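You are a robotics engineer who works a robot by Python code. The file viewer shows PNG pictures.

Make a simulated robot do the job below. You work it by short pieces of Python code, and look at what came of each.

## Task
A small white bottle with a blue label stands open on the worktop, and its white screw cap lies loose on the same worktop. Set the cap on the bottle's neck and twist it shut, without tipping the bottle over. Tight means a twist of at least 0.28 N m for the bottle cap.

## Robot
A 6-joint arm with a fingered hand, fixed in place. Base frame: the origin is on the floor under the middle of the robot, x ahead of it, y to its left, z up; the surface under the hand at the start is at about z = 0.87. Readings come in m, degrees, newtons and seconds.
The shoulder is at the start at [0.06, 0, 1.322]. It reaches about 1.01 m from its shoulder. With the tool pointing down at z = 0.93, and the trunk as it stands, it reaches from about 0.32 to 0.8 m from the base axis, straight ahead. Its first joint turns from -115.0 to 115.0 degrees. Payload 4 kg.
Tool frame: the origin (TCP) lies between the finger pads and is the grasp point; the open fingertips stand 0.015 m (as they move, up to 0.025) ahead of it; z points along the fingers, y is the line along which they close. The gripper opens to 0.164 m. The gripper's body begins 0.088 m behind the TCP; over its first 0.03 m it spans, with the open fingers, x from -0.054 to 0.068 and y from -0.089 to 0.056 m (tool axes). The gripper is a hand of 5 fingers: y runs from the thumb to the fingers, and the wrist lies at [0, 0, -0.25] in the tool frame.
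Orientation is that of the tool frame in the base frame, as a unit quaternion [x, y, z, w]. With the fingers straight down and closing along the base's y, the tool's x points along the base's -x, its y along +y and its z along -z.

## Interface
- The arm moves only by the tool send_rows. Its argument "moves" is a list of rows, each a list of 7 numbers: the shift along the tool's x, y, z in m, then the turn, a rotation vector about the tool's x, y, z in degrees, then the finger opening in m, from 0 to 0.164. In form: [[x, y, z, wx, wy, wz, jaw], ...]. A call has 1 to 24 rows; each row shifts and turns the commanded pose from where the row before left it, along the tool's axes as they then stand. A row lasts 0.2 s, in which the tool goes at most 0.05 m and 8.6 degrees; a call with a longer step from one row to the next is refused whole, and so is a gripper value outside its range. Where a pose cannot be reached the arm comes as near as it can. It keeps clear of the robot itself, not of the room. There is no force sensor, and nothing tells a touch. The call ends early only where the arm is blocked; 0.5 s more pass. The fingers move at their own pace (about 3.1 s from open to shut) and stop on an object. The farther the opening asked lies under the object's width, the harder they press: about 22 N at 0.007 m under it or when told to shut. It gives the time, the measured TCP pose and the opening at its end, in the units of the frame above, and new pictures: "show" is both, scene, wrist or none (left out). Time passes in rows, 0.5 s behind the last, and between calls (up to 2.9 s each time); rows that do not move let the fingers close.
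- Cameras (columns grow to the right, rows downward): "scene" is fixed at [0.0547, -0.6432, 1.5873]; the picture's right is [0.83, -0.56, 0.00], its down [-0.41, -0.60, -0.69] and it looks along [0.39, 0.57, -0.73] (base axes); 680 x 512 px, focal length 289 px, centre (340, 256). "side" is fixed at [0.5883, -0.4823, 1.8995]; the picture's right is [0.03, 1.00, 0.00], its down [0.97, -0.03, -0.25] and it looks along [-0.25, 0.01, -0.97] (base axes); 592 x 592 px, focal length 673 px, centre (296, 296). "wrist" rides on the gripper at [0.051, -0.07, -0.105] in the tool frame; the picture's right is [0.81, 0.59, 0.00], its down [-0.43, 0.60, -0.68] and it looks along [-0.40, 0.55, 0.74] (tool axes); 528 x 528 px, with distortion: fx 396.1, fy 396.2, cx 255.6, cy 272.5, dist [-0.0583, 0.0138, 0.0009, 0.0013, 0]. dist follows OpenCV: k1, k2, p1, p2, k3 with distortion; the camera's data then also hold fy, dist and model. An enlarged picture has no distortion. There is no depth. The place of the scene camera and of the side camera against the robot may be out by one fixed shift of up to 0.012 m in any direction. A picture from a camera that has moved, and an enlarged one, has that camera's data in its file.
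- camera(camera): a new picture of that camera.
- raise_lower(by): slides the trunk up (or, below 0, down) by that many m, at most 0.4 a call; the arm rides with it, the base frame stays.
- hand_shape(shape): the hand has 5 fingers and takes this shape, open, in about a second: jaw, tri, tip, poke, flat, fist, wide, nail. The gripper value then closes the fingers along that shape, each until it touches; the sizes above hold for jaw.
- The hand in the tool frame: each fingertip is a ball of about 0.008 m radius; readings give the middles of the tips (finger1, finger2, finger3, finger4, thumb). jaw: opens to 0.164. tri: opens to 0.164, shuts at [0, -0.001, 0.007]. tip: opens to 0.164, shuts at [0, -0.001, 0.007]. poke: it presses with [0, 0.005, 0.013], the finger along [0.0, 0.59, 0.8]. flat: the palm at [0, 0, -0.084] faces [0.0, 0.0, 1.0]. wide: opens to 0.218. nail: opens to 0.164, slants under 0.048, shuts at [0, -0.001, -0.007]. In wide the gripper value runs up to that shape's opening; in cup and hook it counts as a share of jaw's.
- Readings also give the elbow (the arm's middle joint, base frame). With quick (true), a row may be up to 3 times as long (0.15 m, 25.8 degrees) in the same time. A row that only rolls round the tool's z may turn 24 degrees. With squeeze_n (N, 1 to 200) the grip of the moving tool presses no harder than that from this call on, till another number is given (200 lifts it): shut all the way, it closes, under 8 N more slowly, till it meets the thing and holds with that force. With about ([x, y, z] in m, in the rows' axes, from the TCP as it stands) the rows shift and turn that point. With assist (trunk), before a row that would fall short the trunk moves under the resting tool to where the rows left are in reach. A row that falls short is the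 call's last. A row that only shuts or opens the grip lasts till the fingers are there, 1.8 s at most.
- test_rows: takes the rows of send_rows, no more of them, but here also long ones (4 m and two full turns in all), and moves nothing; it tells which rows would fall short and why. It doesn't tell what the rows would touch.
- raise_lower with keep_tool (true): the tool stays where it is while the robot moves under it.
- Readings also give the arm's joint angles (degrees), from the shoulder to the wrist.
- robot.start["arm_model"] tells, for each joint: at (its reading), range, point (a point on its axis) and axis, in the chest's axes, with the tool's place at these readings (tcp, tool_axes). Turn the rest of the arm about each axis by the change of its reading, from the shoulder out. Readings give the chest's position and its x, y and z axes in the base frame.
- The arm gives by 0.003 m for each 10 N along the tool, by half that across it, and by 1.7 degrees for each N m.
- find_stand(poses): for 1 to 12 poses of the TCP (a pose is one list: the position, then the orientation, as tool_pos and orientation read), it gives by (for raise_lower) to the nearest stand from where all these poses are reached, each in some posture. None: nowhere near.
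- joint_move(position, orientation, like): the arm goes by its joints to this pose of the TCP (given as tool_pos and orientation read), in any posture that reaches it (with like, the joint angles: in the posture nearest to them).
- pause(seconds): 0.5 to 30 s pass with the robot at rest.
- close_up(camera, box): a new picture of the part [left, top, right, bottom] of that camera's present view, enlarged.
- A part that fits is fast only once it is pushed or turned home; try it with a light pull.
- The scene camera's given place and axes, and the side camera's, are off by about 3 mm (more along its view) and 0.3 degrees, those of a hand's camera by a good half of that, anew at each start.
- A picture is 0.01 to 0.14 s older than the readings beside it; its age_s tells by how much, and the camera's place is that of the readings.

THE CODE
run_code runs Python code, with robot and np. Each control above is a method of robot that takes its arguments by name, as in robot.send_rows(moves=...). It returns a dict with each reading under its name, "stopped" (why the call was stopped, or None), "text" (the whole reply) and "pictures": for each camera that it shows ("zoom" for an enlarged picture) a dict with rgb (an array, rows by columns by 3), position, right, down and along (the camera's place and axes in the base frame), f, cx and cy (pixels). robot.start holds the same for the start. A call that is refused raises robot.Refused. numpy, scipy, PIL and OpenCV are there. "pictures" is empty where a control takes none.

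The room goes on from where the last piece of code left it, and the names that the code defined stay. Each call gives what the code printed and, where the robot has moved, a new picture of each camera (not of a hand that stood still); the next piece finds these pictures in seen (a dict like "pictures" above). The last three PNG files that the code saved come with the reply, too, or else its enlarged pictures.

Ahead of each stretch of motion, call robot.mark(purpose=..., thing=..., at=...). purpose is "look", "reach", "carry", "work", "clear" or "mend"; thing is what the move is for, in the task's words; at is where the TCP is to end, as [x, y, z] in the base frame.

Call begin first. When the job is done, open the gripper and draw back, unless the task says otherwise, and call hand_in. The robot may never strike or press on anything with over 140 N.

Request:
begin()

```text
The code runs in /workdir/runs/start0.
clock: 0.0
tool_pos: [0.5153, -0.0687, 1.2079]
orientation: [0.0, 1.0, 0.0, -0.001]
finger_gap: 0.1639
shape: jaw
fingertips: [[0.0851, -0.0276, 0.0074], [0.0529, 0.0729, 0.0064], [-0.0535, 0.0732, 0.0058], [-0.0854, -0.028, 0.0066], [-0.0001, -0.0899, 0.006]]
joint angles: [8.7, 11.2, 0.0, 114.2, 0.0, 54.6, -98.7]
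elbow: [0.1639, -0.0148, 1.6619]
trunk travel left (down, up): [-0.85, 0.14]
chest position: [0.0018, 0.0004, 1.322]
chest axes: [[1.0, 0.0004, -0.0011], [-0.0004, 1.0, -0.0006], [0.0011, 0.0006, 1.0]]
at 0 s; pictures: scene, wrist, side
```

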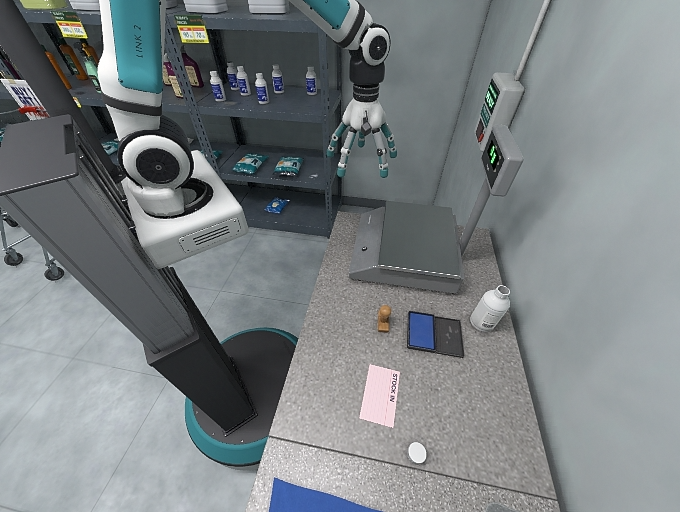

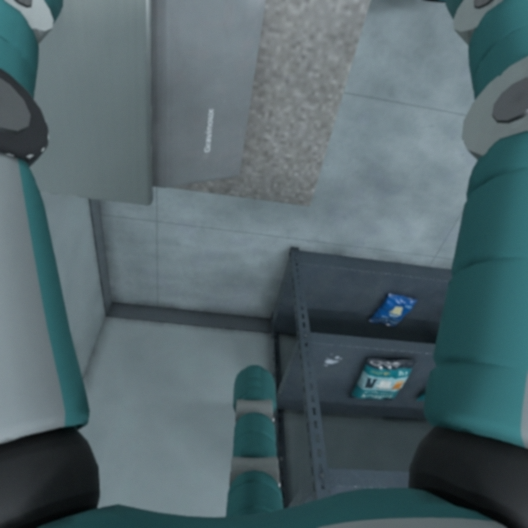

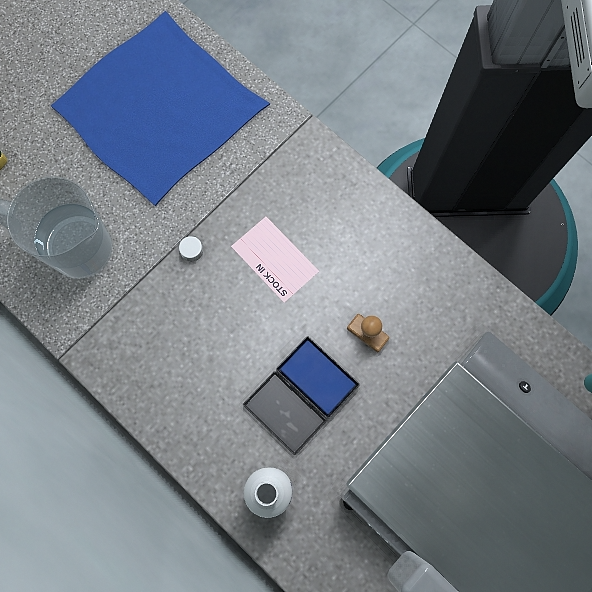

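```python
import json
st=robot.start
print(st.keys())
print(st['arm_model'])
for k,p in st['pictures'].items():
    print(k,{a:b for a,b in p.items() if a!='rgb'})
from PIL import Image
Z={}
def zoom(name,cam,box):
    r=robot.close_up(camera=cam,box=box)
    p=r['pictures']['zoom']; Z[name]=p
    print(name,p['rgb'].shape,{a:b for a,b in p.items() if a!='rgb'})
    Image.fromarray(p['rgb']).save(name+'.png')
    return p
zoom('side_b','side',[218,442,318,542])
zoom('scene_b','scene',[440,270,540,345])
zoom('side_c','side',[140,198,240,298])
```

```text
dict_keys(['stopped', 'text', 'clock', 'tool_pos', 'orientation', 'finger_gap', 'shape', 'fingertips', 'joint angles', 'elbow', 'trunk travel left (down, up)', 'chest position', 'chest axes', 'pictures', 'arm_model'])
{'at': [8.7, 11.17, 0.0, 114.23, 0.0, 54.6, -98.72], 'range': [[-112.0, 112.0], [-18.0, 155.0], [0.0, 0.0], [2.0, 147.0], [-164.0, 164.0], [-81.0, 81.0], [-172.0, 172.0]], 'point': [[0.0587, -0.0007, -0.0996], [0.0585, -0.0008, 0.0004], [0.0787, -0.0039, 0.1042], [0.1635, -0.0171, 0.339], [0.2901, -0.0364, 0.296], [0.5118, -0.0702, 0.137], [0.5118, -0.0702, 0.067]], 'axis': [[0.0011, 0.0006, -1.0], [0.1512, 0.9885, 0.0008], [0.0, 0.0, 0.0], [0.1512, 0.9885, 0.0008], [0.8064, -0.1229, -0.5785], [0.1512, 0.9885, 0.0007], [0.001, 0.0006, -1.0]], 'slides': [False, False, False, False, False, False, False], 'tcp': [0.512, -0.0701, -0.1131], 'tool_axes': [[-1.0, -0.0004, -0.001], [-0.0004, 1.0, 0.0006], [0.001, 0.0006, -1.0]]}
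scene {'position': array([ 0.0547, -0.6432,  1.5873]), 'right': array([ 0.8252, -0.5649,  0.    ]), 'down': array([-0.4115, -0.6012, -0.685 ]), 'along': array([ 0.3869,  0.5652, -0.7286]), 'f': 289.3, 'cx': 340.0, 'cy': 256.0, 'age_s': 0.032}
wrist {'position': array([ 0.4643, -0.1372,  1.3126]), 'right': array([-8.100e-01,  5.865e-01,  8.000e-04]), 'down': array([0.4319, 0.5955, 0.6773]), 'along': array([ 0.3968,  0.549 , -0.7356]), 'f': 396.1, 'cx': 255.6, 'cy': 272.5, 'fy': 396.2, 'dist': array([-0.0583,  0.0138,  0.0009,  0.0013,  0.    ]), 'model': 'radial', 'age_s': 0.028}
side {'position': array([ 0.5883, -0.4823,  1.8995]), 'right': array([0.0267, 0.9996, 0.    ]), 'down': array([ 0.9683, -0.0259, -0.2485]), 'along': array([-0.2484,  0.0066, -0.9686]), 'f': 673.3, 'cx': 296.0, 'cy': 296.0, 'age_s': 0.047}
side_b (592, 592, 3) {'position': array([ 0.5883, -0.4823,  1.8995]), 'right': array([0.0267, 0.9996, 0.    ]), 'down': array([ 0.9683, -0.0259, -0.2485]), 'along': array([-0.2484,  0.0066, -0.9686]), 'f': 3986.0, 'cx': 461.8, 'cy': -864.3, 'age_s': 0.047}
scene_b (512, 680, 3) {'position': array([ 0.0547, -0.6432,  1.5873]), 'right': array([ 0.8252, -0.5649,  0.    ]), 'down': array([-0.4115, -0.6012, -0.685 ]), 'along': array([ 0.3869,  0.5652, -0.7286]), 'f': 1967.3, 'cx': -680.0, 'cy': -94.2, 'age_s': 0.032}
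side_c (592, 592, 3) {'position': array([ 0.5883, -0.4823,  1.8995]), 'right': array([0.0267, 0.9996, 0.    ]), 'down': array([ 0.9683, -0.0259, -0.2485]), 'along': array([-0.2484,  0.0066, -0.9686]), 'f': 3986.0, 'cx': 923.5, 'cy': 580.2, 'age_s': 0.047}
at 0 s; pictures: side_b.png, scene_b.png, side_c.png
```

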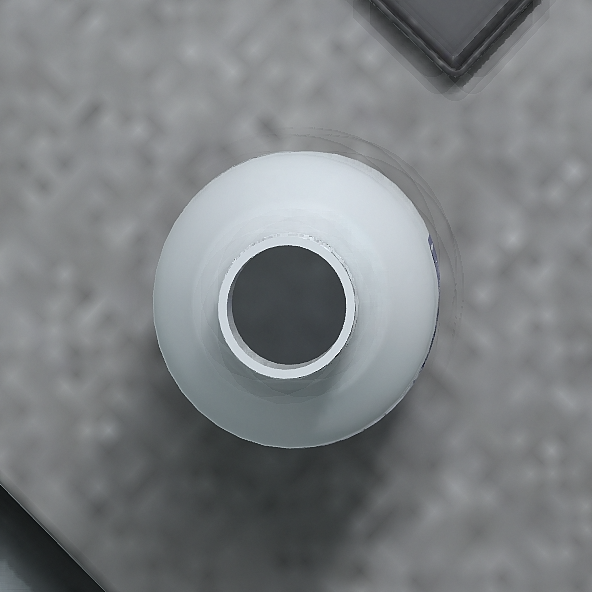

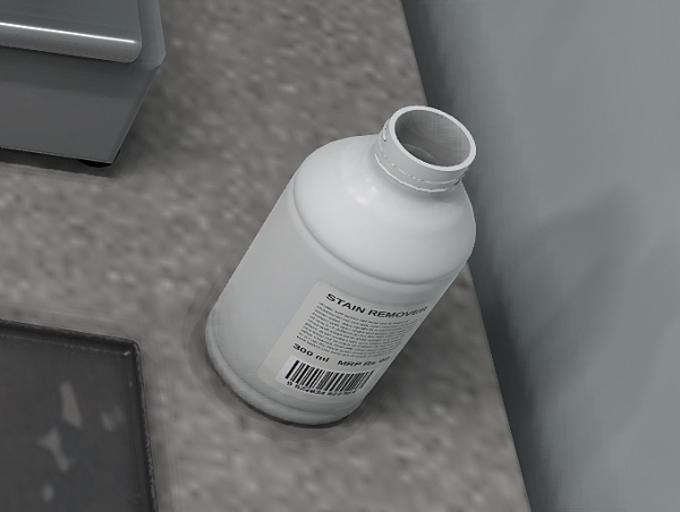

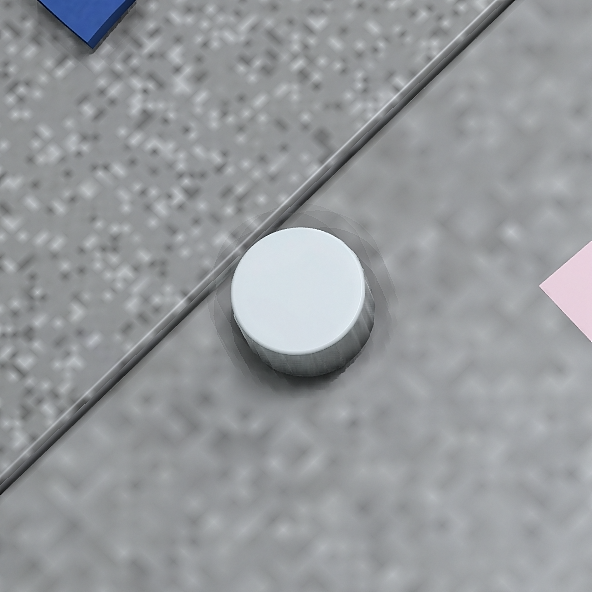

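```python
zoom('scene_c','scene',[387,430,447,475])
zoom('scene_n','scene',[475,275,527,314])
zoom('scene_w','scene',[400,60,600,360])
```

```text
scene_c (512, 680, 3) {'position': array([ 0.0547, -0.6432,  1.5873]), 'right': array([ 0.8252, -0.5649,  0.    ]), 'down': array([-0.4115, -0.6012, -0.685 ]), 'along': array([ 0.3869,  0.5652, -0.7286]), 'f': 3278.8, 'cx': -532.7, 'cy': -1971.0, 'age_s': 0.032}
scene_n (512, 680, 3) {'position': array([ 0.0547, -0.6432,  1.5873]), 'right': array([ 0.8252, -0.5649,  0.    ]), 'down': array([-0.4115, -0.6012, -0.685 ]), 'along': array([ 0.3869,  0.5652, -0.7286]), 'f': 3783.3, 'cx': -1765.4, 'cy': -247.5, 'age_s': 0.032}
scene_w (512, 680, 3) {'position': array([ 0.0547, -0.6432,  1.5873]), 'right': array([ 0.8252, -0.5649,  0.    ]), 'down': array([-0.4115, -0.6012, -0.685 ]), 'along': array([ 0.3869,  0.5652, -0.7286]), 'f': 493.8, 'cx': 99.7, 'cy': 334.5, 'age_s': 0.032}
at 0 s; pictures: scene_c.png, scene_n.png, scene_w.png
```

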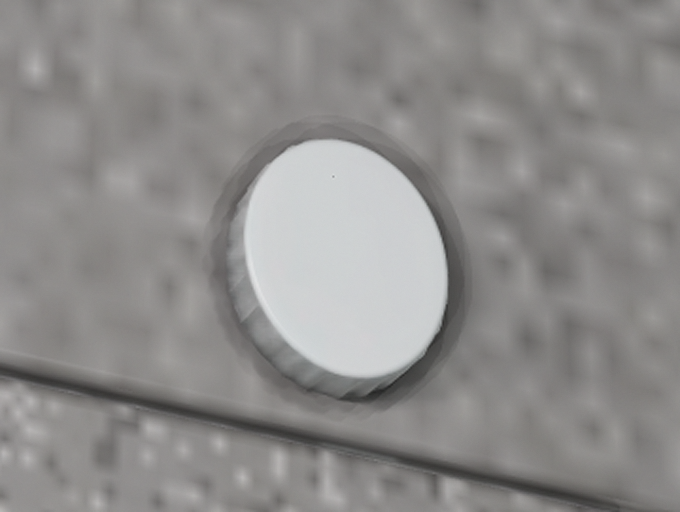

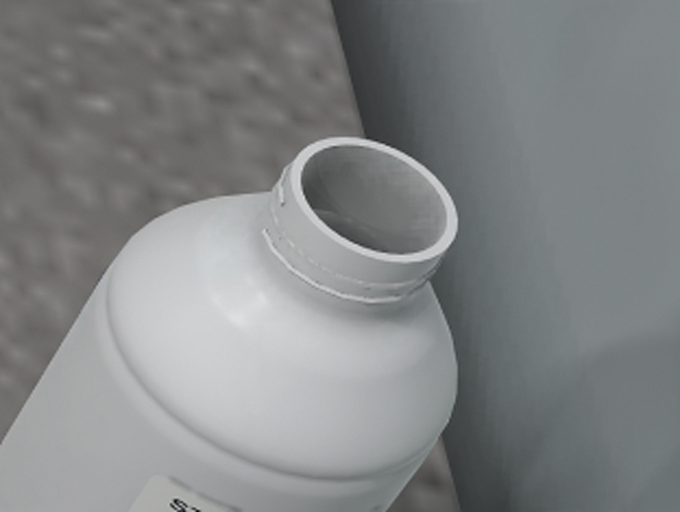

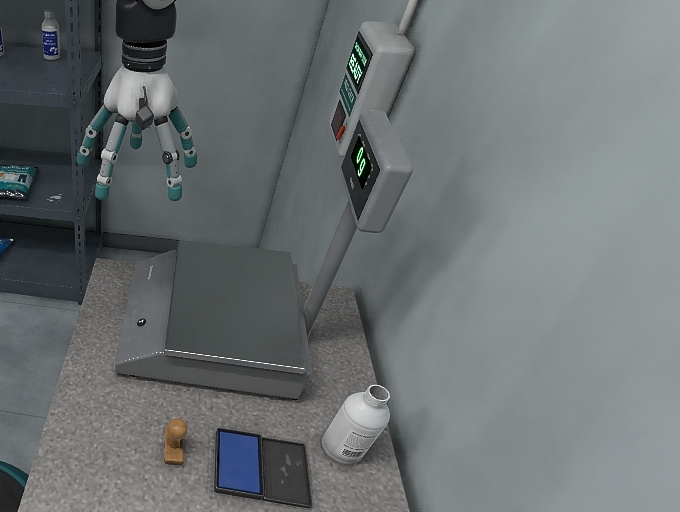

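```python
import cv2
from scipy.optimize import least_squares
from scipy.spatial.transform import Rotation as R
def ray(p,u,v):
    if 'dist' in p and p.get('dist') is not None and np.any(np.array(p['dist'])!=0):
        K=np.array([[p['f'],0,p['cx']],[0,p.get('fy',p['f']),p['cy']],[0,0,1]])
        x,y=cv2.undistortPoints(np.array([[[u,v]]],float),K,np.array(p['dist'],float))[0,0]
    else:
        x=(u-p['cx'])/p['f']; y=(v-p['cy'])/p['f']
    d=np.array(p['along'])+x*np.array(p['right'])+y*np.array(p['down'])
    return np.array(p['position']),d/np.linalg.norm(d)
def proj(p,X):
    X=np.atleast_2d(X)-np.array(p['position'])
    z=X@np.array(p['along']); x=X@np.array(p['right'])/z; y=X@np.array(p['down'])/z
    if 'dist' in p and p.get('dist') is not None:
        k1,k2,p1,p2,k3=p['dist']; r2=x*x+y*y
        s=1+k1*r2+k2*r2*r2+k3*r2**3
        x,y=x*s+2*p1*x*y+p2*(r2+2*x*x), y*s+p1*(r2+2*y*y)+2*p2*x*y
    return np.stack([p['cx']+p['f']*x,p['cy']+p.get('fy',p['f'])*y],1)
def tri(*obs):
    A=np.zeros((3,3));b=np.zeros(3);rs=[]
    for p,u,v in obs:
        o,d=ray(p,u,v);M=np.eye(3)-np.outer(d,d);A+=M;b+=M@o;rs.append((o,M))
    X=np.linalg.solve(A,b)
    return X,[np.linalg.norm(M@(X-o)) for o,M in rs]
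def onz(p,u,v,z):
    o,d=ray(p,u,v);return o+d*(z-o[2])/d[2]
np.set_printoptions(precision=4,suppress=True)
print('cap top',tri((Z['side_c'],298,290),(Z['scene_c'],346,258)))
print('neck top',tri((Z['side_b'],287,306),(Z['scene_n'],374,200)))
S=st['pictures']['side'];C=st['pictures']['scene']
print('card',tri((S,265,217),(C,360,418)),tri((S,231,246),(C,394,427)),tri((S,285,301),(C,401,371)),tri((S,319,271),(C,369,364)))
print('seam',tri((S,312,115),(C,269,436)),tri((S,58,360),(C,557,499)))
for uv in [(58,360),(280,588),(0,303)]: print(onz(S,*uv,0.87))
for uv in [(557,499),(490,230),(520,350)]: print(onz(C,*uv,0.87))
```

```text
cap top (array([ 0.2458, -0.6399,  0.8917]), [np.float64(0.00031685362397880485), np.float64(0.00031685362397892736)])
neck top (array([ 0.6177, -0.5206,  1.0208]), [np.float64(0.00045529784085480404), np.float64(0.0004552978408547337)])
card (array([ 0.1917, -0.5218,  0.874 ]), [np.float64(0.000187136903369673), np.float64(0.00018713690336985152)]) (array([ 0.2411, -0.5774,  0.8773]), [np.float64(0.0004455613325978921), np.float64(0.0004455613325978222)]) (array([ 0.335 , -0.4947,  0.8796]), [np.float64(0.0021126269230400496), np.float64(0.0021126269230401467)]) (array([ 0.2845, -0.4372,  0.8719]), [np.float64(0.000490490586600671), np.float64(0.000490490586600568)])
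seam (array([ 0.0105, -0.4397,  0.8742]), [np.float64(0.00017640495392305146), np.float64(0.000176404953923107)]) (array([ 0.4167, -0.843 ,  0.8727]), [np.float64(0.0006073599927718369), np.float64(0.0006073599927717879)])
[ 0.4163 -0.8446  0.87  ]
[ 0.7518 -0.5095  0.87  ]
[ 0.3232 -0.9414  0.87  ]
[ 0.4179 -0.8432  0.87  ]
[ 0.9706 -0.2923  0.87  ]
[ 0.6328 -0.6293  0.87  ]
at 0 s; pictures: none, as the robot has not moved
```

```python
zoom('scene_h','scene',[312,105,412,180])
zoom('side_w','side',[150,392,350,592])
zoom('scene_wall','scene',[440,190,560,280])
```

```text
scene_h (512, 680, 3) {'position': array([ 0.0547, -0.6432,  1.5873]), 'right': array([ 0.8252, -0.5649,  0.    ]), 'down': array([-0.4115, -0.6012, -0.685 ]), 'along': array([ 0.3869,  0.5652, -0.7286]), 'f': 1967.3, 'cx': 190.4, 'cy': 1027.8, 'age_s': 0.032}
side_w (592, 592, 3) {'position': array([ 0.5883, -0.4823,  1.8995]), 'right': array([0.0267, 0.9996, 0.    ]), 'down': array([ 0.9683, -0.0259, -0.2485]), 'along': array([-0.2484,  0.0066, -0.9686]), 'f': 1993.0, 'cx': 432.2, 'cy': -284.2, 'age_s': 0.047}
scene_wall (512, 680, 3) {'position': array([ 0.0547, -0.6432,  1.5873]), 'right': array([ 0.8252, -0.5649,  0.    ]), 'down': array([-0.4115, -0.6012, -0.685 ]), 'along': array([ 0.3869,  0.5652, -0.7286]), 'f': 1639.4, 'cx': -566.7, 'cy': 375.0, 'age_s': 0.032}
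at 0 s; pictures: scene_h.png, side_w.png, scene_wall.png
```

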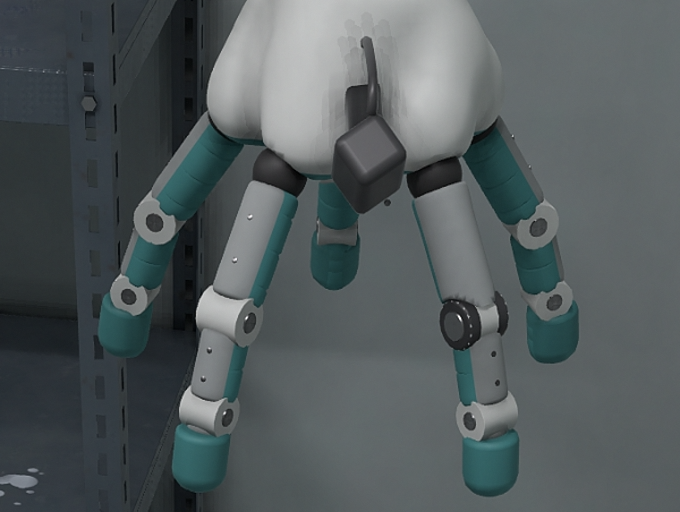

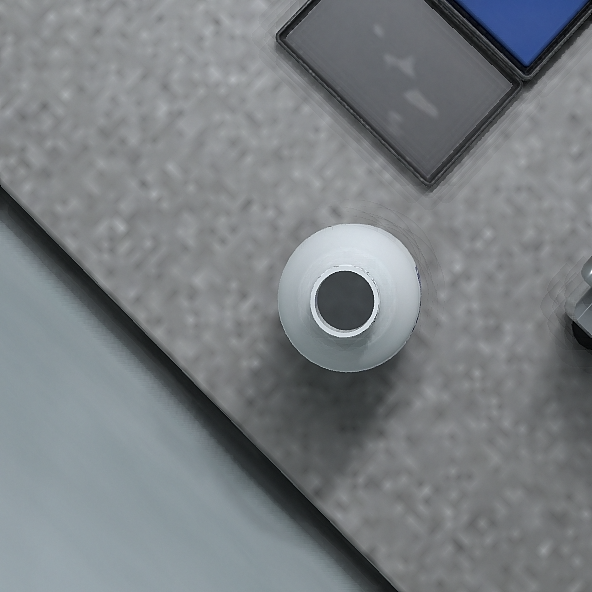

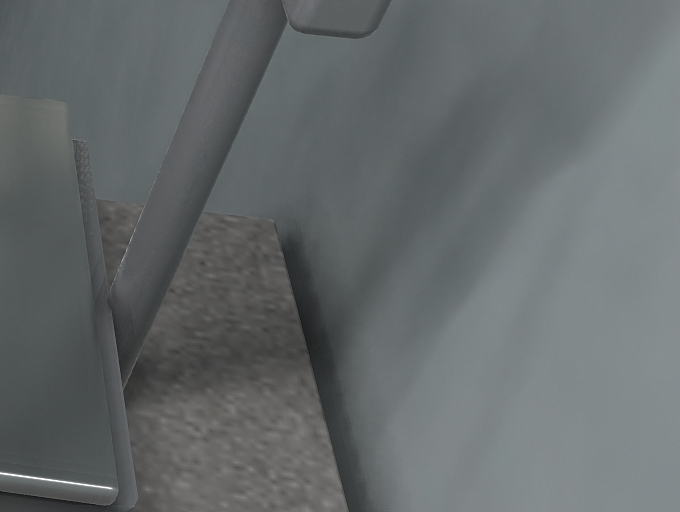

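```python
def pose(r):
    return np.array(r['tool_pos']),R.from_quat(r['orientation'])
P0,R0=pose(st)
tips=P0+R0.apply(np.array(st['fingertips']))
print(tips); print(proj(Z['scene_h'],tips))
W=st['pictures']['wrist']
for uv in [(103,210),(112,300),(100,260)]:
    X=onz(W,*uv,0.0);print('wall floor',X,(X[0]-X[1])/2**.5)
print('worktop back edge',1.2613/2**.5)
X=onz(W,307,204,0.87);print('worktop corner wrist',X); print('scene',onz(C,338,211,0.87),onz(C,338,211,0.874))
from PIL import ImageDraw
im=Image.fromarray(Z['scene_h']['rgb']).resize((1360,1024));d=ImageDraw.Draw(im)
for t in tips:
    uv=proj(Z['scene_h'],t)[0]*2; rr=2*0.008*Z['scene_h']['f']/((t-C['position'])@C['along'])
    d.ellipse([uv[0]-rr,uv[1]-rr,uv[0]+rr,uv[1]+rr],outline='red')
im.save('a.png')
Image.fromarray(W['rgb']).resize((1056,1056)).save('b.png')
zoom('side_h','side',[542,358,592,408])
```

```text
[[ 0.4302 -0.0963  1.2007]
 [ 0.4624  0.0042  1.2016]
 [ 0.5688  0.0045  1.202 ]
 [ 0.6007 -0.0967  1.2011]
 [ 0.5154 -0.1586  1.2019]]
[[192.8234 443.9105]
 [118.7829 311.9891]
 [326.1101 243.8503]
 [538.5309 319.1631]
 [476.0157 445.5714]]
wall floor [1.4652 0.2131 0.    ] 0.8853597779370815
wall floor [1.8432 0.5796 0.    ] 0.8934948122633137
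wall floor [1.685  0.3775 0.    ] 0.9245007637086259
worktop back edge 0.8918737831105924
worktop corner wrist [0.5767 0.1337 0.87  ]
scene [0.5681 0.1209 0.87  ] [0.5652 0.1166 0.874 ]
side_h (592, 592, 3) {'position': array([ 0.5883, -0.4823,  1.8995]), 'right': array([0.0267, 0.9996, 0.    ]), 'down': array([ 0.9683, -0.0259, -0.2485]), 'along': array([-0.2484,  0.0066, -0.9686]), 'f': 7972.0, 'cx': -2912.6, 'cy': -734.1, 'age_s': 0.047}
at 0 s; pictures: a.png, b.png, side_h.png
```

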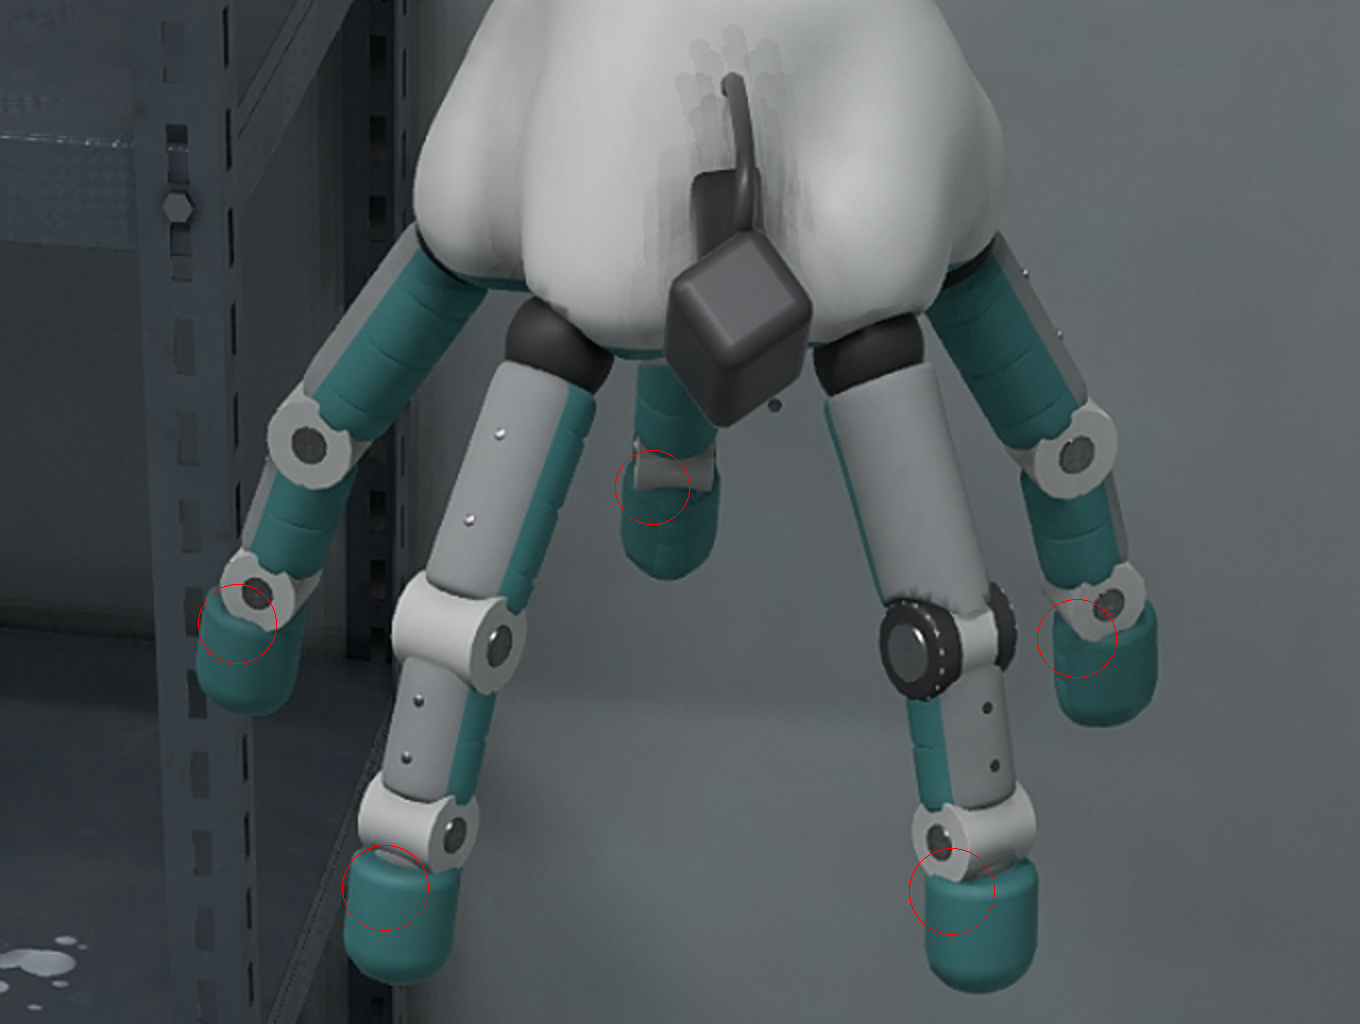

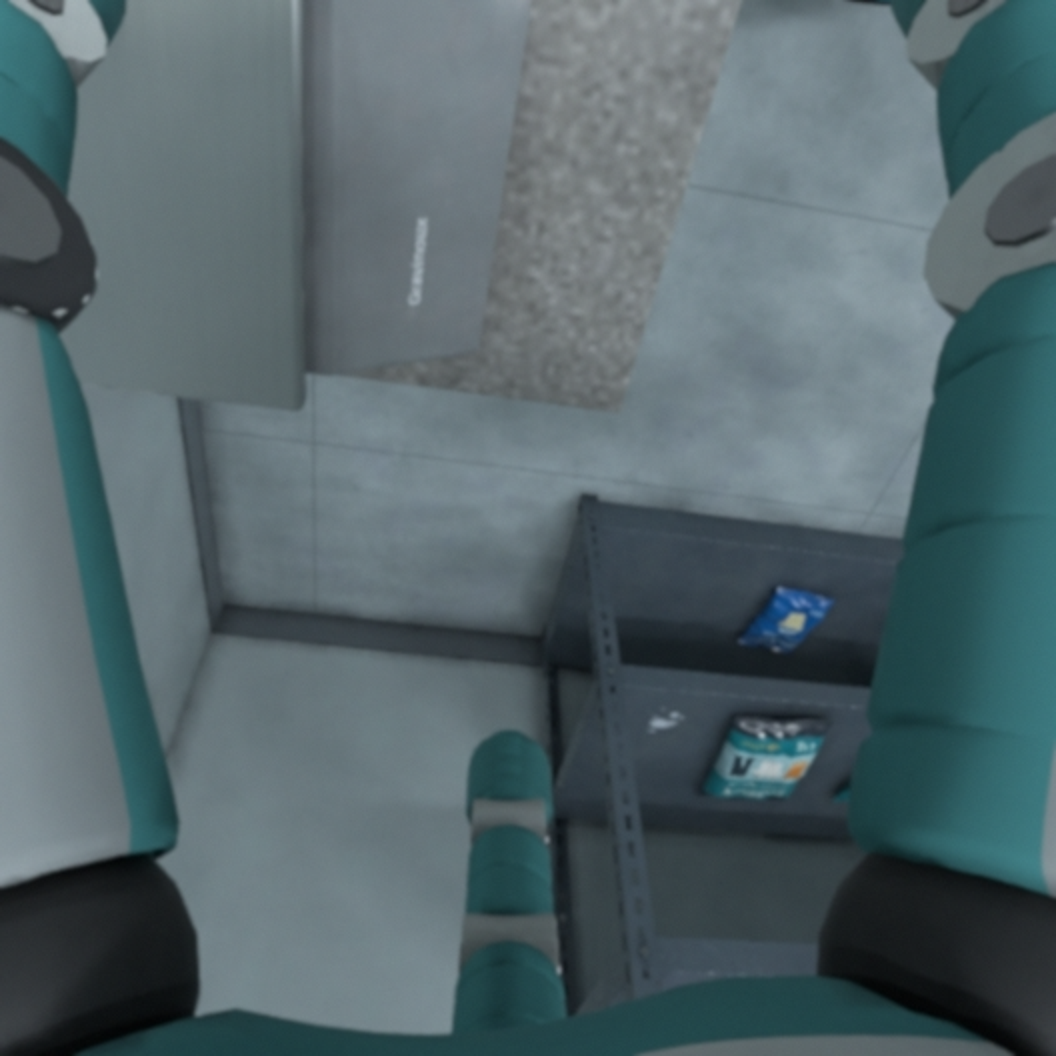

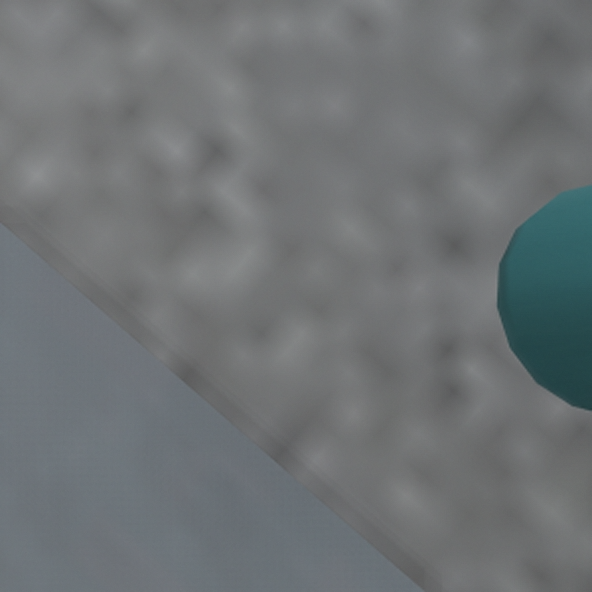

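```python
def Rdown(yaw): return R.from_euler('z',yaw,degrees=True)*R.from_quat([0,1,0,0])
for xy in [(0.6177,-0.5206),(0.622,-0.511),(0.612,-0.507),(0.60,-0.50),(0.59,-0.49)]:
    for z in (1.02,1.06):
        try:
            r=robot.find_stand(poses=[[*xy,z,*Rdown(0).as_quat()]])
            print(xy,z,np.hypot(xy[0]-.06,xy[1]),r['text'])
        except Exception as e: print(e)
def rowto(P,Rr,P2,R2,g):
    return [*Rr.inv().apply(np.array(P2)-P),*np.degrees((Rr.inv()*R2).as_rotvec()),g]
for xy in [(0.6177,-0.5206),(0.622,-0.511),(0.60,-0.50)]:
    r=robot.test_rows(moves=[rowto(P0,R0,[*xy,1.02],Rdown(0),0.1)]);print(r)
```

```text
(0.6177, -0.5206) 1.02 0.7629244064781255 by: None
(0.6177, -0.5206) 1.06 0.7629244064781255 by: None
(0.622, -0.511) 1.02 0.7595821219591731 by: None
(0.622, -0.511) 1.06 0.7595821219591731 by: None
(0.612, -0.507) 1.02 0.7495018345541258 by: None
(0.612, -0.507) 1.06 0.7495018345541258 by: None
(0.6, -0.5) 1.02 0.7359347797189639 by: None
(0.6, -0.5) 1.06 0.7359347797189639 by: None
(0.59, -0.49) 1.02 0.7218032973047436 by: None
(0.59, -0.49) 1.06 0.7218032973047436 by: 0.0
{'stopped': None, 'text': 'every row is in reach\nfingertips at the last pose, as now bent (base frame): [[0.531, -0.549, 1.013], [0.563, -0.448, 1.013], [0.669, -0.448, 1.013], [0.701, -0.549, 1.014], [0.616, -0.611, 1.013]]', 'every row is in reach': '', 'fingertips at the last pose, as now bent (base frame)': [[0.531, -0.549, 1.013], [0.563, -0.448, 1.013], [0.669, -0.448, 1.013], [0.701, -0.549, 1.014], [0.616, -0.611, 1.013]], 'pictures': {}}
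{'stopped': None, 'text': 'every row is in reach\nfingertips at the last pose, as now bent (base frame): [[0.536, -0.54, 1.013], [0.568, -0.439, 1.013], [0.674, -0.439, 1.013], [0.706, -0.54, 1.014], [0.621, -0.602, 1.013]]', 'every row is in reach': '', 'fingertips at the last pose, as now bent (base frame)': [[0.536, -0.54, 1.013], [0.568, -0.439, 1.013], [0.674, -0.439, 1.013], [0.706, -0.54, 1.014], [0.621, -0.602, 1.013]], 'pictures': {}}
{'stopped': None, 'text': 'every row is in reach\nfingertips at the last pose, as now bent (base frame): [[0.514, -0.529, 1.013], [0.546, -0.428, 1.013], [0.652, -0.428, 1.013], [0.684, -0.529, 1.014], [0.599, -0.591, 1.013]]', 'every row is in reach': '', 'fingertips at the last pose, as now bent (base frame)': [[0.514, -0.529, 1.013], [0.546, -0.428, 1.013], [0.652, -0.428, 1.013], [0.684, -0.529, 1.014], [0.599, -0.591, 1.013]], 'pictures': {}}
at 0 s; pictures: scene, wrist, side
```

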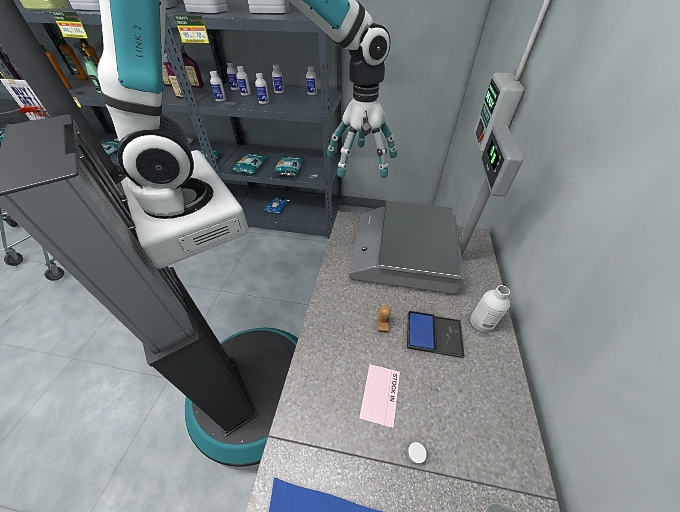

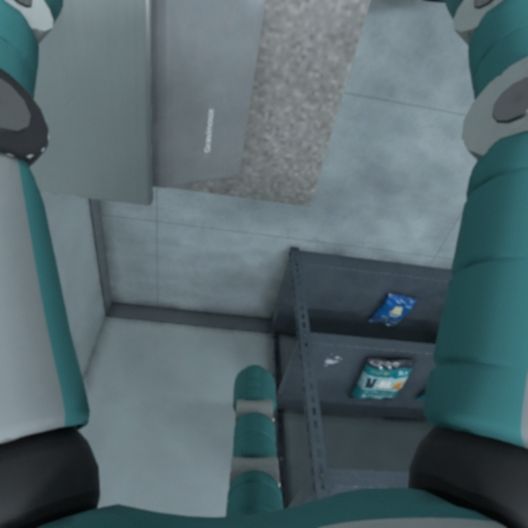

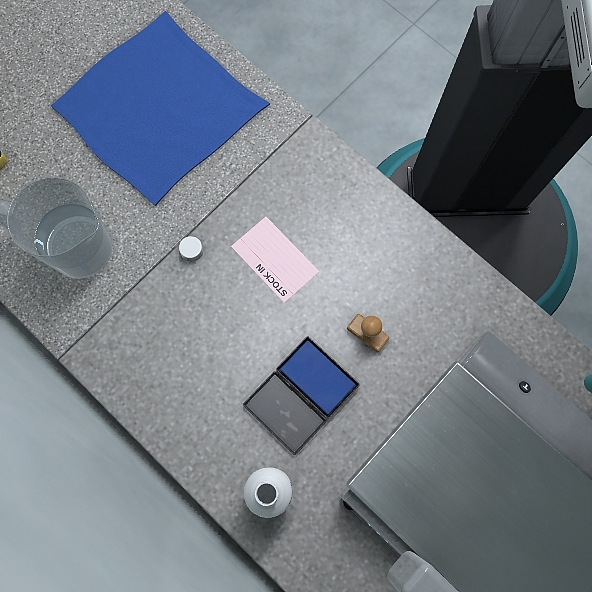

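```python
AM=st['arm_model']
q0=np.array(AM['at']);pts=np.array(AM['point']);axs=np.array(AM['axis']);rng=np.array(AM['range'])
chest=np.array(st['chest position']);CA=np.array(st['chest axes']).T
def fk(q,chest=chest,CA=CA):
    p=np.array(AM['tcp']);M=np.array(AM['tool_axes']).T
    for i in range(6,-1,-1):
        if np.linalg.norm(axs[i])<.5: continue
        Ri=R.from_rotvec(np.radians(q[i]-q0[i])*axs[i]/np.linalg.norm(axs[i])).as_matrix()
        p=pts[i]+Ri@(p-pts[i]);M=Ri@M
    return chest+CA@p,R.from_matrix(CA@M)
print(fk(q0)[0],fk(q0)[1].as_quat())
idx=[0,1,3,4,5,6]
def ik(P,Rr,qs,dz=0):
    def f(x):
        q=np.zeros(7);q[idx]=x;p,r=fk(q,chest+[0,0,dz])
        return np.r_[(p-P)*1000,np.degrees((r*Rr.inv()).as_rotvec())*3]
    s=least_squares(f,np.clip(np.array(qs)[idx],rng[idx,0]+1e-3,rng[idx,1]-1e-3),bounds=(rng[idx,0],rng[idx,1]))
    q=np.zeros(7);q[idx]=s.x;return q,s.fun
for xy in [(0.6177,-0.5206),(0.622,-0.511),(0.612,-0.507),(0.60,-0.50),(0.59,-0.49)]:
  for dz in (0,-0.03,0.03):
    q,e=ik(np.array([*xy,1.025]),Rdown(0),[43,70,0,30,0,75,-130],dz)
    print(xy,dz,q.round(1),e.round(1))
print(ik(np.array([0.25,-0.63,0.89]),Rdown(0),[73,70,0,30,0,75,-130]))
```

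```text
[ 0.5137 -0.0696  1.2084] [-0.0004  1.      0.     -0.0001]
(0.6177, -0.5206) 0 [  43.1   87.2    0.    11.8    0.    80.5 -133. ] [-0.7  0.7  0.1 -1.  -1.  -0. ]
(0.6177, -0.5206) -0.03 [  43.1   82.9    0.    15.8    0.    81.  -133. ] [-0.5  0.4 -0.  -0.7 -0.8 -0. ]
(0.6177, -0.5206) 0.03 [  43.1   89.5    0.    11.8    0.    77.8 -133. ] [-1.3  1.2  0.2 -1.7 -1.9 -0. ]
(0.622, -0.511) 0 [  42.3   85.4    0.    15.3    0.    79.3 -132.3] [-0.  0.  0. -0. -0. -0.]
(0.622, -0.511) -0.03 [  42.3   81.     0.    19.3    0.    79.7 -132.3] [ 0. -0.  0. -0. -0. -0.]
(0.622, -0.511) 0.03 [  42.3   89.5    0.    11.8    0.    78.3 -132.3] [-0.5  0.5  0.1 -0.7 -0.7 -0. ]
(0.612, -0.507) 0 [  42.6   77.1    0.    30.8    0.    72.  -132.6] [-0.  0.  0. -0.  0.  0.]
(0.612, -0.507) -0.03 [  42.6   74.2    0.    32.     0.    73.8 -132.6] [-0.  0.  0. -0. -0. -0.]
(0.612, -0.507) 0.03 [  42.6   80.7    0.    28.4    0.    70.9 -132.6] [ 0.  0. -0.  0. -0. -0.]
(0.6, -0.5) 0 [  42.8   71.9    0.    40.7    0.    67.4 -132.8] [ 0. -0.  0. -0. -0. -0.]
(0.6, -0.5) -0.03 [  42.8   69.2    0.    41.5    0.    69.3 -132.8] [ 0. -0.  0. -0. -0.  0.]
(0.6, -0.5) 0.03 [  42.8   75.1    0.    39.1    0.    65.8 -132.8] [ 0. -0. -0.  0.  0.  0.]
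(0.59, -0.49) 0 [  42.8   67.9    0.    48.3    0.    63.8 -132.8] [ 0.  0.  0.  0. -0.  0.]
(0.59, -0.49) -0.03 [  42.8   65.2    0.    48.9    0.    65.8 -132.8] [-0. -0.  0. -0. -0. -0.]
(0.59, -0.49) 0.03 [  42.8   71.     0.    47.     0.    62.  -132.8] [-0.  0.  0. -0. -0.  0.]
(array([  73.2648,   70.9514,    0.    ,   64.461 ,    0.0011,   44.5819,
       -163.2388]), array([0., 0., 0., 0., 0., 0.]))
at 0 s; pictures: none, as the robot has not moved
```

```python
from scipy.ndimage import map_coordinates, gaussian_filter
def circ(c,r,n=120,a0=0,a1=360):
    a=np.radians(np.linspace(a0,a1,n,endpoint=False));return np.array(c)+np.stack([r*np.cos(a),r*np.sin(a),0*a],1)
def edgepts(p,c,r,w=8,sign=-1,n=120,a0=0,a1=360,sig=1.0):
    g=gaussian_filter(p['rgb'].astype(float).mean(2),sig)
    uv=proj(p,circ(c,r,n,a0,a1));uv2=proj(p,circ(c,r*1.01,n,a0,a1));out=[]
    for a,b in zip(uv,uv2):
        nn=(b-a)/np.linalg.norm(b-a);t=np.arange(-w,w+.01,.25);q=a+t[:,None]*nn
        v=map_coordinates(g,[q[:,1]-.5,q[:,0]-.5],order=1);dv=np.gradient(v)*sign;k=dv.argmax();out.append([*q[k],dv[k]])
    return np.array(out)
def fitc(obs,c,r):
    def f(x):
        e=[]
        for p,E in obs:
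            for u,v,_ in E:
                X=onz(p,u,v,x[2]);e.append((np.hypot(*(X[:2]-x[:2]))-x[3])*1000)
        return np.array(e)
    s=least_squares(f,[*c,r],loss='soft_l1',f_scale=0.1,x_scale=0.001);return s.x,np.median(abs(s.fun))
c=[0.2458,-0.6399,0.8917];r=0.0175
for it in range(2):
    x,e=fitc([(Z[k],edgepts(Z[k],c,r)) for k in('side_c','scene_c')],c,r);c=x[:3];r=x[3]
print('cap top',x,e);capC=x
c=[0.6177,-0.5206,1.0208];r=0.012
for it in range(2):
    x,e=fitc([(Z[k],edgepts(Z[k],c,r,sign=1,w=6)) for k in('side_b','scene_n')],c,r);c=x[:3];r=x[3]
print('neck inner',x,e);neckC=x
def show(p,items,name,s=2):
    im=Image.fromarray(p['rgb']);im=im.resize((im.width*s,im.height*s),Image.BICUBIC);d=ImageDraw.Draw(im)
    for X,col in items:
        for u,v in proj(p,X)*s: d.ellipse([u-1,v-1,u+1,v+1],fill=col)
    im.save(name)
n=neckC[:3]
it=[(circ(n,neckC[3]),'red'),(circ(n,0.0144),'lime'),(circ(n-[0,0,0.016],0.0144),'yellow'),(circ([n[0],n[1],0.874],0.031),'cyan'),(circ([n[0],n[1],0.975],0.0318),'magenta')]
show(Z['scene_b'],it,'a.png')
show(Z['side_c'],[(circ(capC[:3],capC[3]),'red'),(circ([capC[0],capC[1],0.874],0.018),'cyan')],'b.png')
print('jug base',onz(S,82,247,0.874),'rim if 1.03',onz(S,52,218,1.03),onz(S,96,228,1.03))
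print('display',tri((S,408,553),(C,509,163)), tri((S,388,573),(C,492,195)))
zoom('scene_d','scene',[440,60,560,240])
```

```text
cap top [ 0.246  -0.6398  0.8917  0.0178] 0.15860613463511591
neck inner [ 0.6177 -0.5205  1.0211  0.0125] 0.26131155612814544
jug base [ 0.2351 -0.8159  0.874 ] rim if 1.03 [ 0.2457 -0.8086  1.03  ] [ 0.262  -0.7474  1.03  ]
display (array([ 0.661 , -0.3856,  1.2796]), [np.float64(0.001739562419451697), np.float64(0.0017395624194516746)]) (array([ 0.6866, -0.3817,  1.1826]), [np.float64(0.012657063636523226), np.float64(0.012657063636523344)])
scene_d (512, 680, 3) {'position': array([ 0.0547, -0.6432,  1.5873]), 'right': array([ 0.8252, -0.5649,  0.    ]), 'down': array([-0.4115, -0.6012, -0.685 ]), 'along': array([ 0.3869,  0.5652, -0.7286]), 'f': 822.9, 'cx': -115.1, 'cy': 557.5, 'age_s': 0.032}
at 0 s; pictures: a.png, b.png, scene_d.png
```

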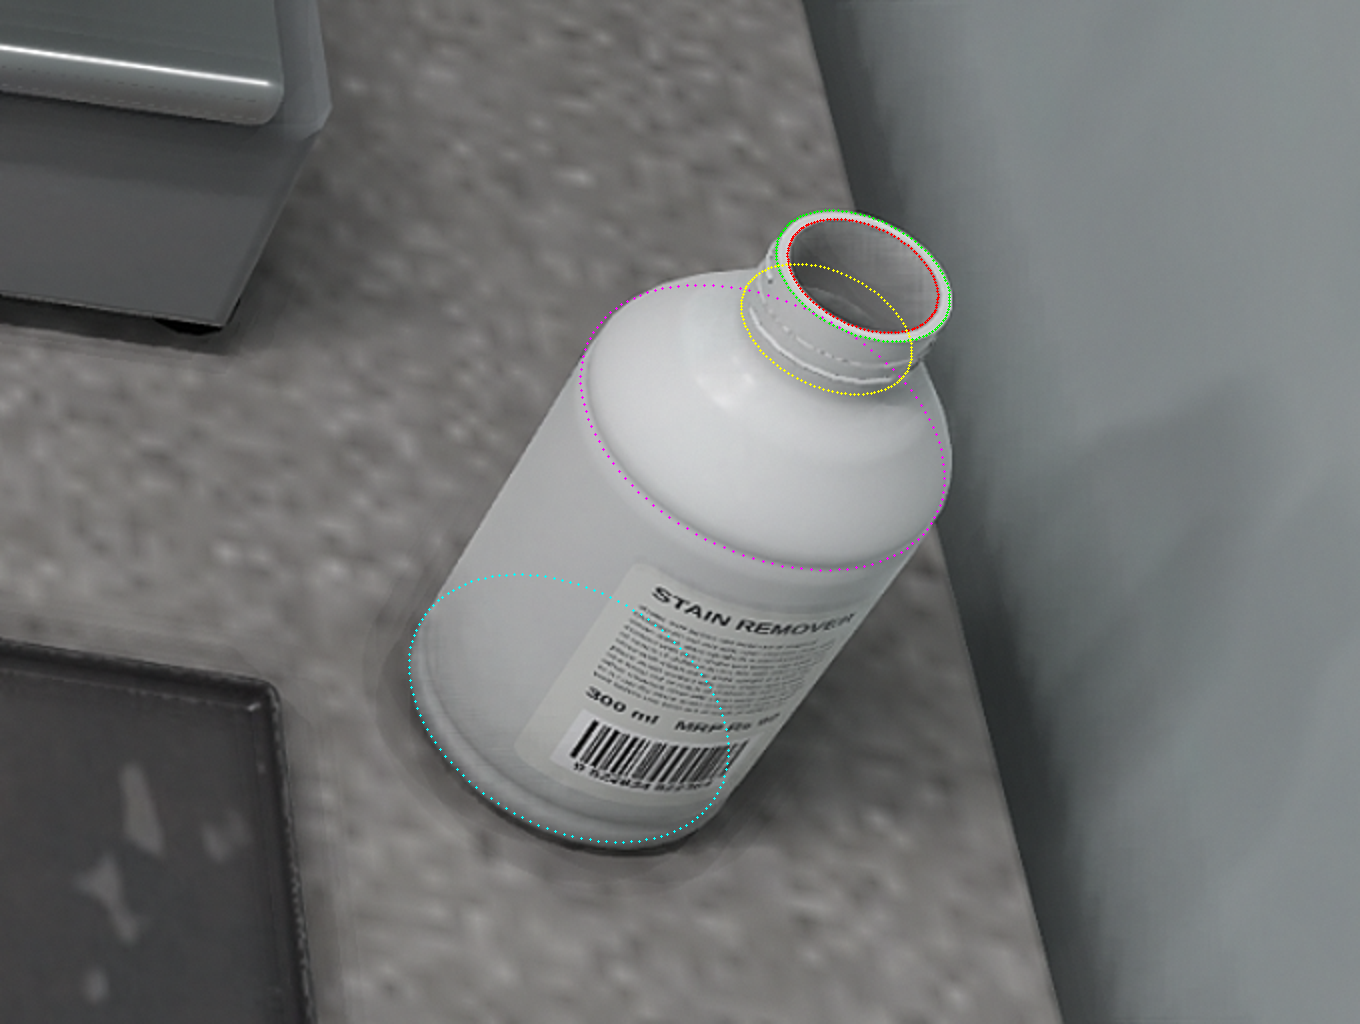

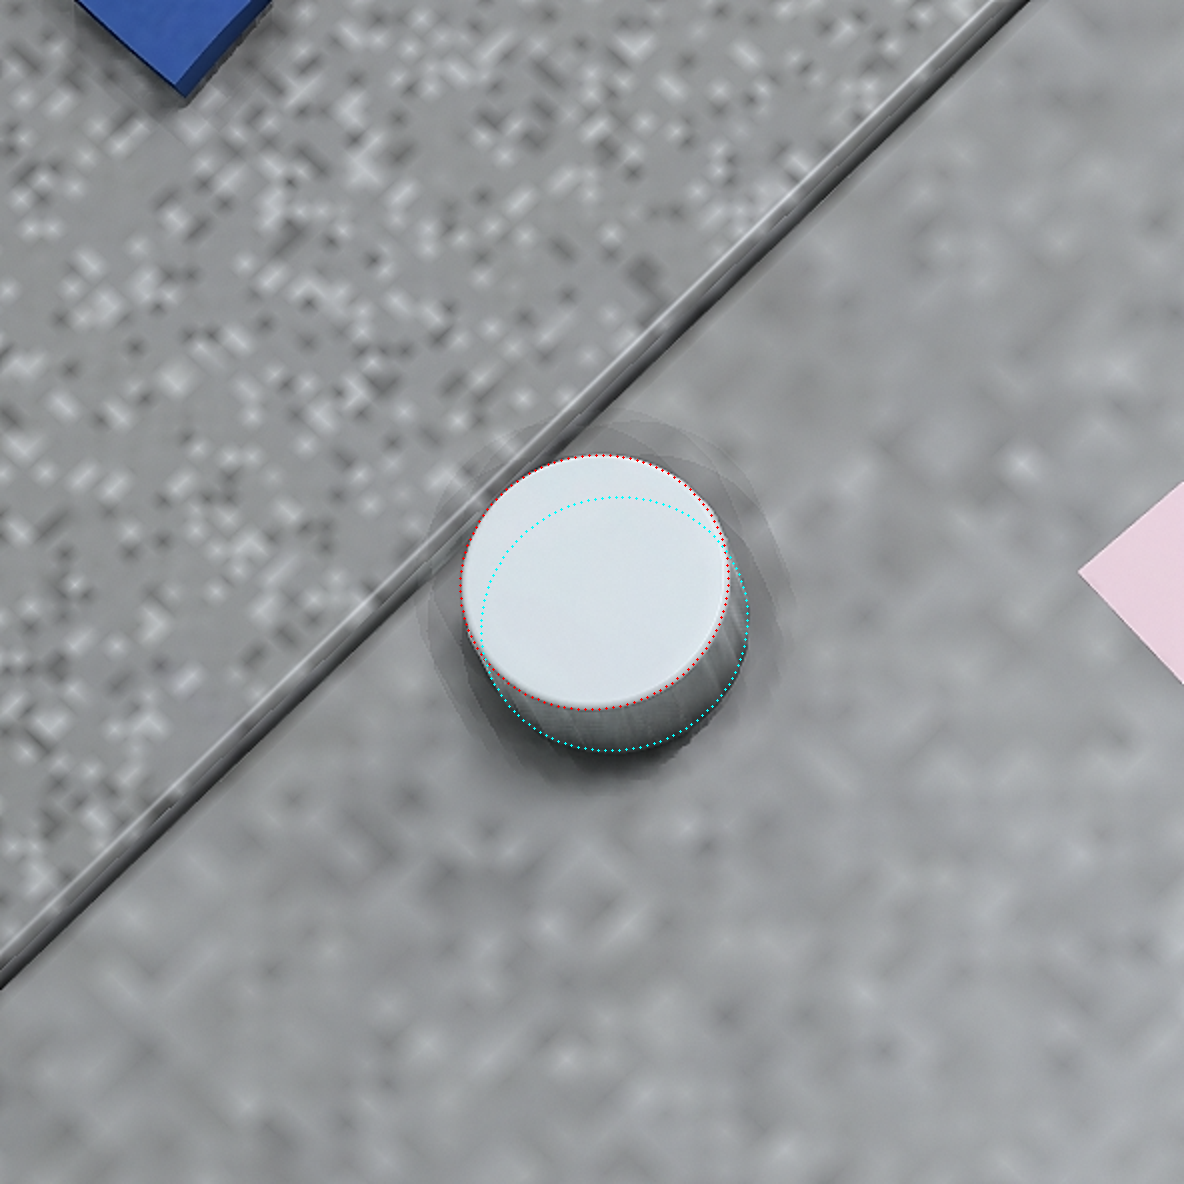

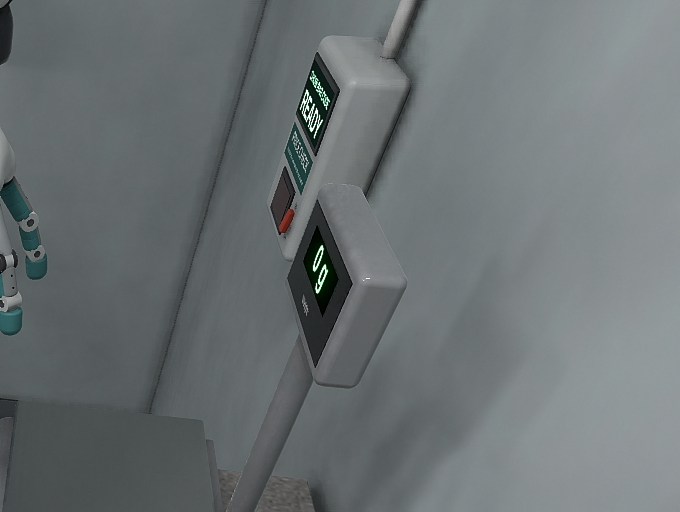

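```python
from scipy.spatial.transform import Slerp
cmdP,cmdR=P0.copy(),Rdown(0)
LOG=[]
def mkrows(poses):
    P,Rr=cmdP,cmdR;rows=[]
    for P2,R2,g in poses:
        rows.append([float(v) for v in rowto(P,Rr,P2,R2,g)]);P,Rr=np.array(P2),R2
    return rows
def go(poses,show='both',**kw):
    global cmdP,cmdR,last
    rows=mkrows(poses)
    r=robot.send_rows(moves=rows,show=show,**kw)
    cmdP,cmdR=np.array(poses[-1][0],float),poses[-1][1];last=r;LOG.append((cmdP.copy(),cmdR,{k:v for k,v in r.items() if k!='pictures'}))
    P,Rr=pose(r)
    print(r['text']);print('stopped',r['stopped'],'| meas-cmd mm',((P-cmdP)*1000).round(2),'deg',np.degrees((Rr*cmdR.inv()).as_rotvec()).round(2))
    return r
def bez(ctrl,n,ramp=0.25):
    ctrl=np.array(ctrl,float);t=np.linspace(0,1,400)
    from math import comb
    k=len(ctrl)-1
    B=sum(comb(k,i)*((1-t)**(k-i)*t**i)[:,None]*ctrl[i] for i in range(k+1))
    s=np.r_[0,np.cumsum(np.linalg.norm(np.diff(B,axis=0),axis=1))];s/=s[-1]
    u=ease(n,ramp)
    return np.stack([np.interp(u,s,B[:,i]) for i in range(3)],1),u
def ease(n,ramp=0.25):
    tt=(np.arange(n)+.5)/n;v=np.minimum(1,np.minimum(tt,1-tt)/ramp);v=np.sin(v*np.pi/2);return np.cumsum(v)/v.sum()
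def chk(poses):
    rows=np.array(mkrows(poses));print('max step',np.linalg.norm(rows[:,:3],axis=1).max(),np.linalg.norm(rows[:,3:6],axis=1).max())
    print(robot.test_rows(moves=rows.tolist())['text'])
E=np.array([0.249,-0.633,0.955])
B,u=bez([P0,[0.47,-0.30,1.19],[0.249,-0.633,1.10],E],19)
poses=[(b,Rdown(-64*s),max(0.07,0.164-0.094*s*1.5)) for b,s in zip(B,u)]
chk(poses)
robot.mark(purpose='reach',thing='white screw cap',at=[0.249,-0.633,0.89])
r=go(poses)
```

```text
max step 0.045588498994189285 4.108556424918478
every row is in reach
fingertips at the last pose, as now bent (base frame): [[0.185, -0.57, 0.948], [0.289, -0.554, 0.948], [0.336, -0.649, 0.948], [0.259, -0.722, 0.948], [0.166, -0.673, 0.948]]
clock: 4.3
tool_pos: [0.2492, -0.6342, 0.9547]
orientation: [0.529, 0.849, 0.0, -0.001]
finger_gap: 0.0693
shape: jaw
fingertips: [[0.0404, -0.0134, 0.0066], [0.0251, 0.0344, 0.0073], [-0.0256, 0.0342, 0.0076], [-0.0405, -0.0138, 0.007], [-0.0002, -0.0433, 0.0061]]
joint angles: [73.4, 63.2, 0.0, 68.4, -0.1, 48.2, -99.5]
elbow: [0.1571, -0.32, 1.4471]
joints allow a turn about the tool's z of: [270.0, -70.0]
trunk travel left (down, up): [-0.85, 0.14]
chest position: [0.0012, -0.0027, 1.3207]
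chest axes: [[1.0, 0.0, -0.0005], [0.0, 1.0, 0.0017], [0.0005, -0.0017, 1.0]]
stopped None | meas-cmd mm [ 0.2 -1.2 -0.3] deg [0.06 0.1  0.15]
at 4 s; pictures: scene, wrist, side
```

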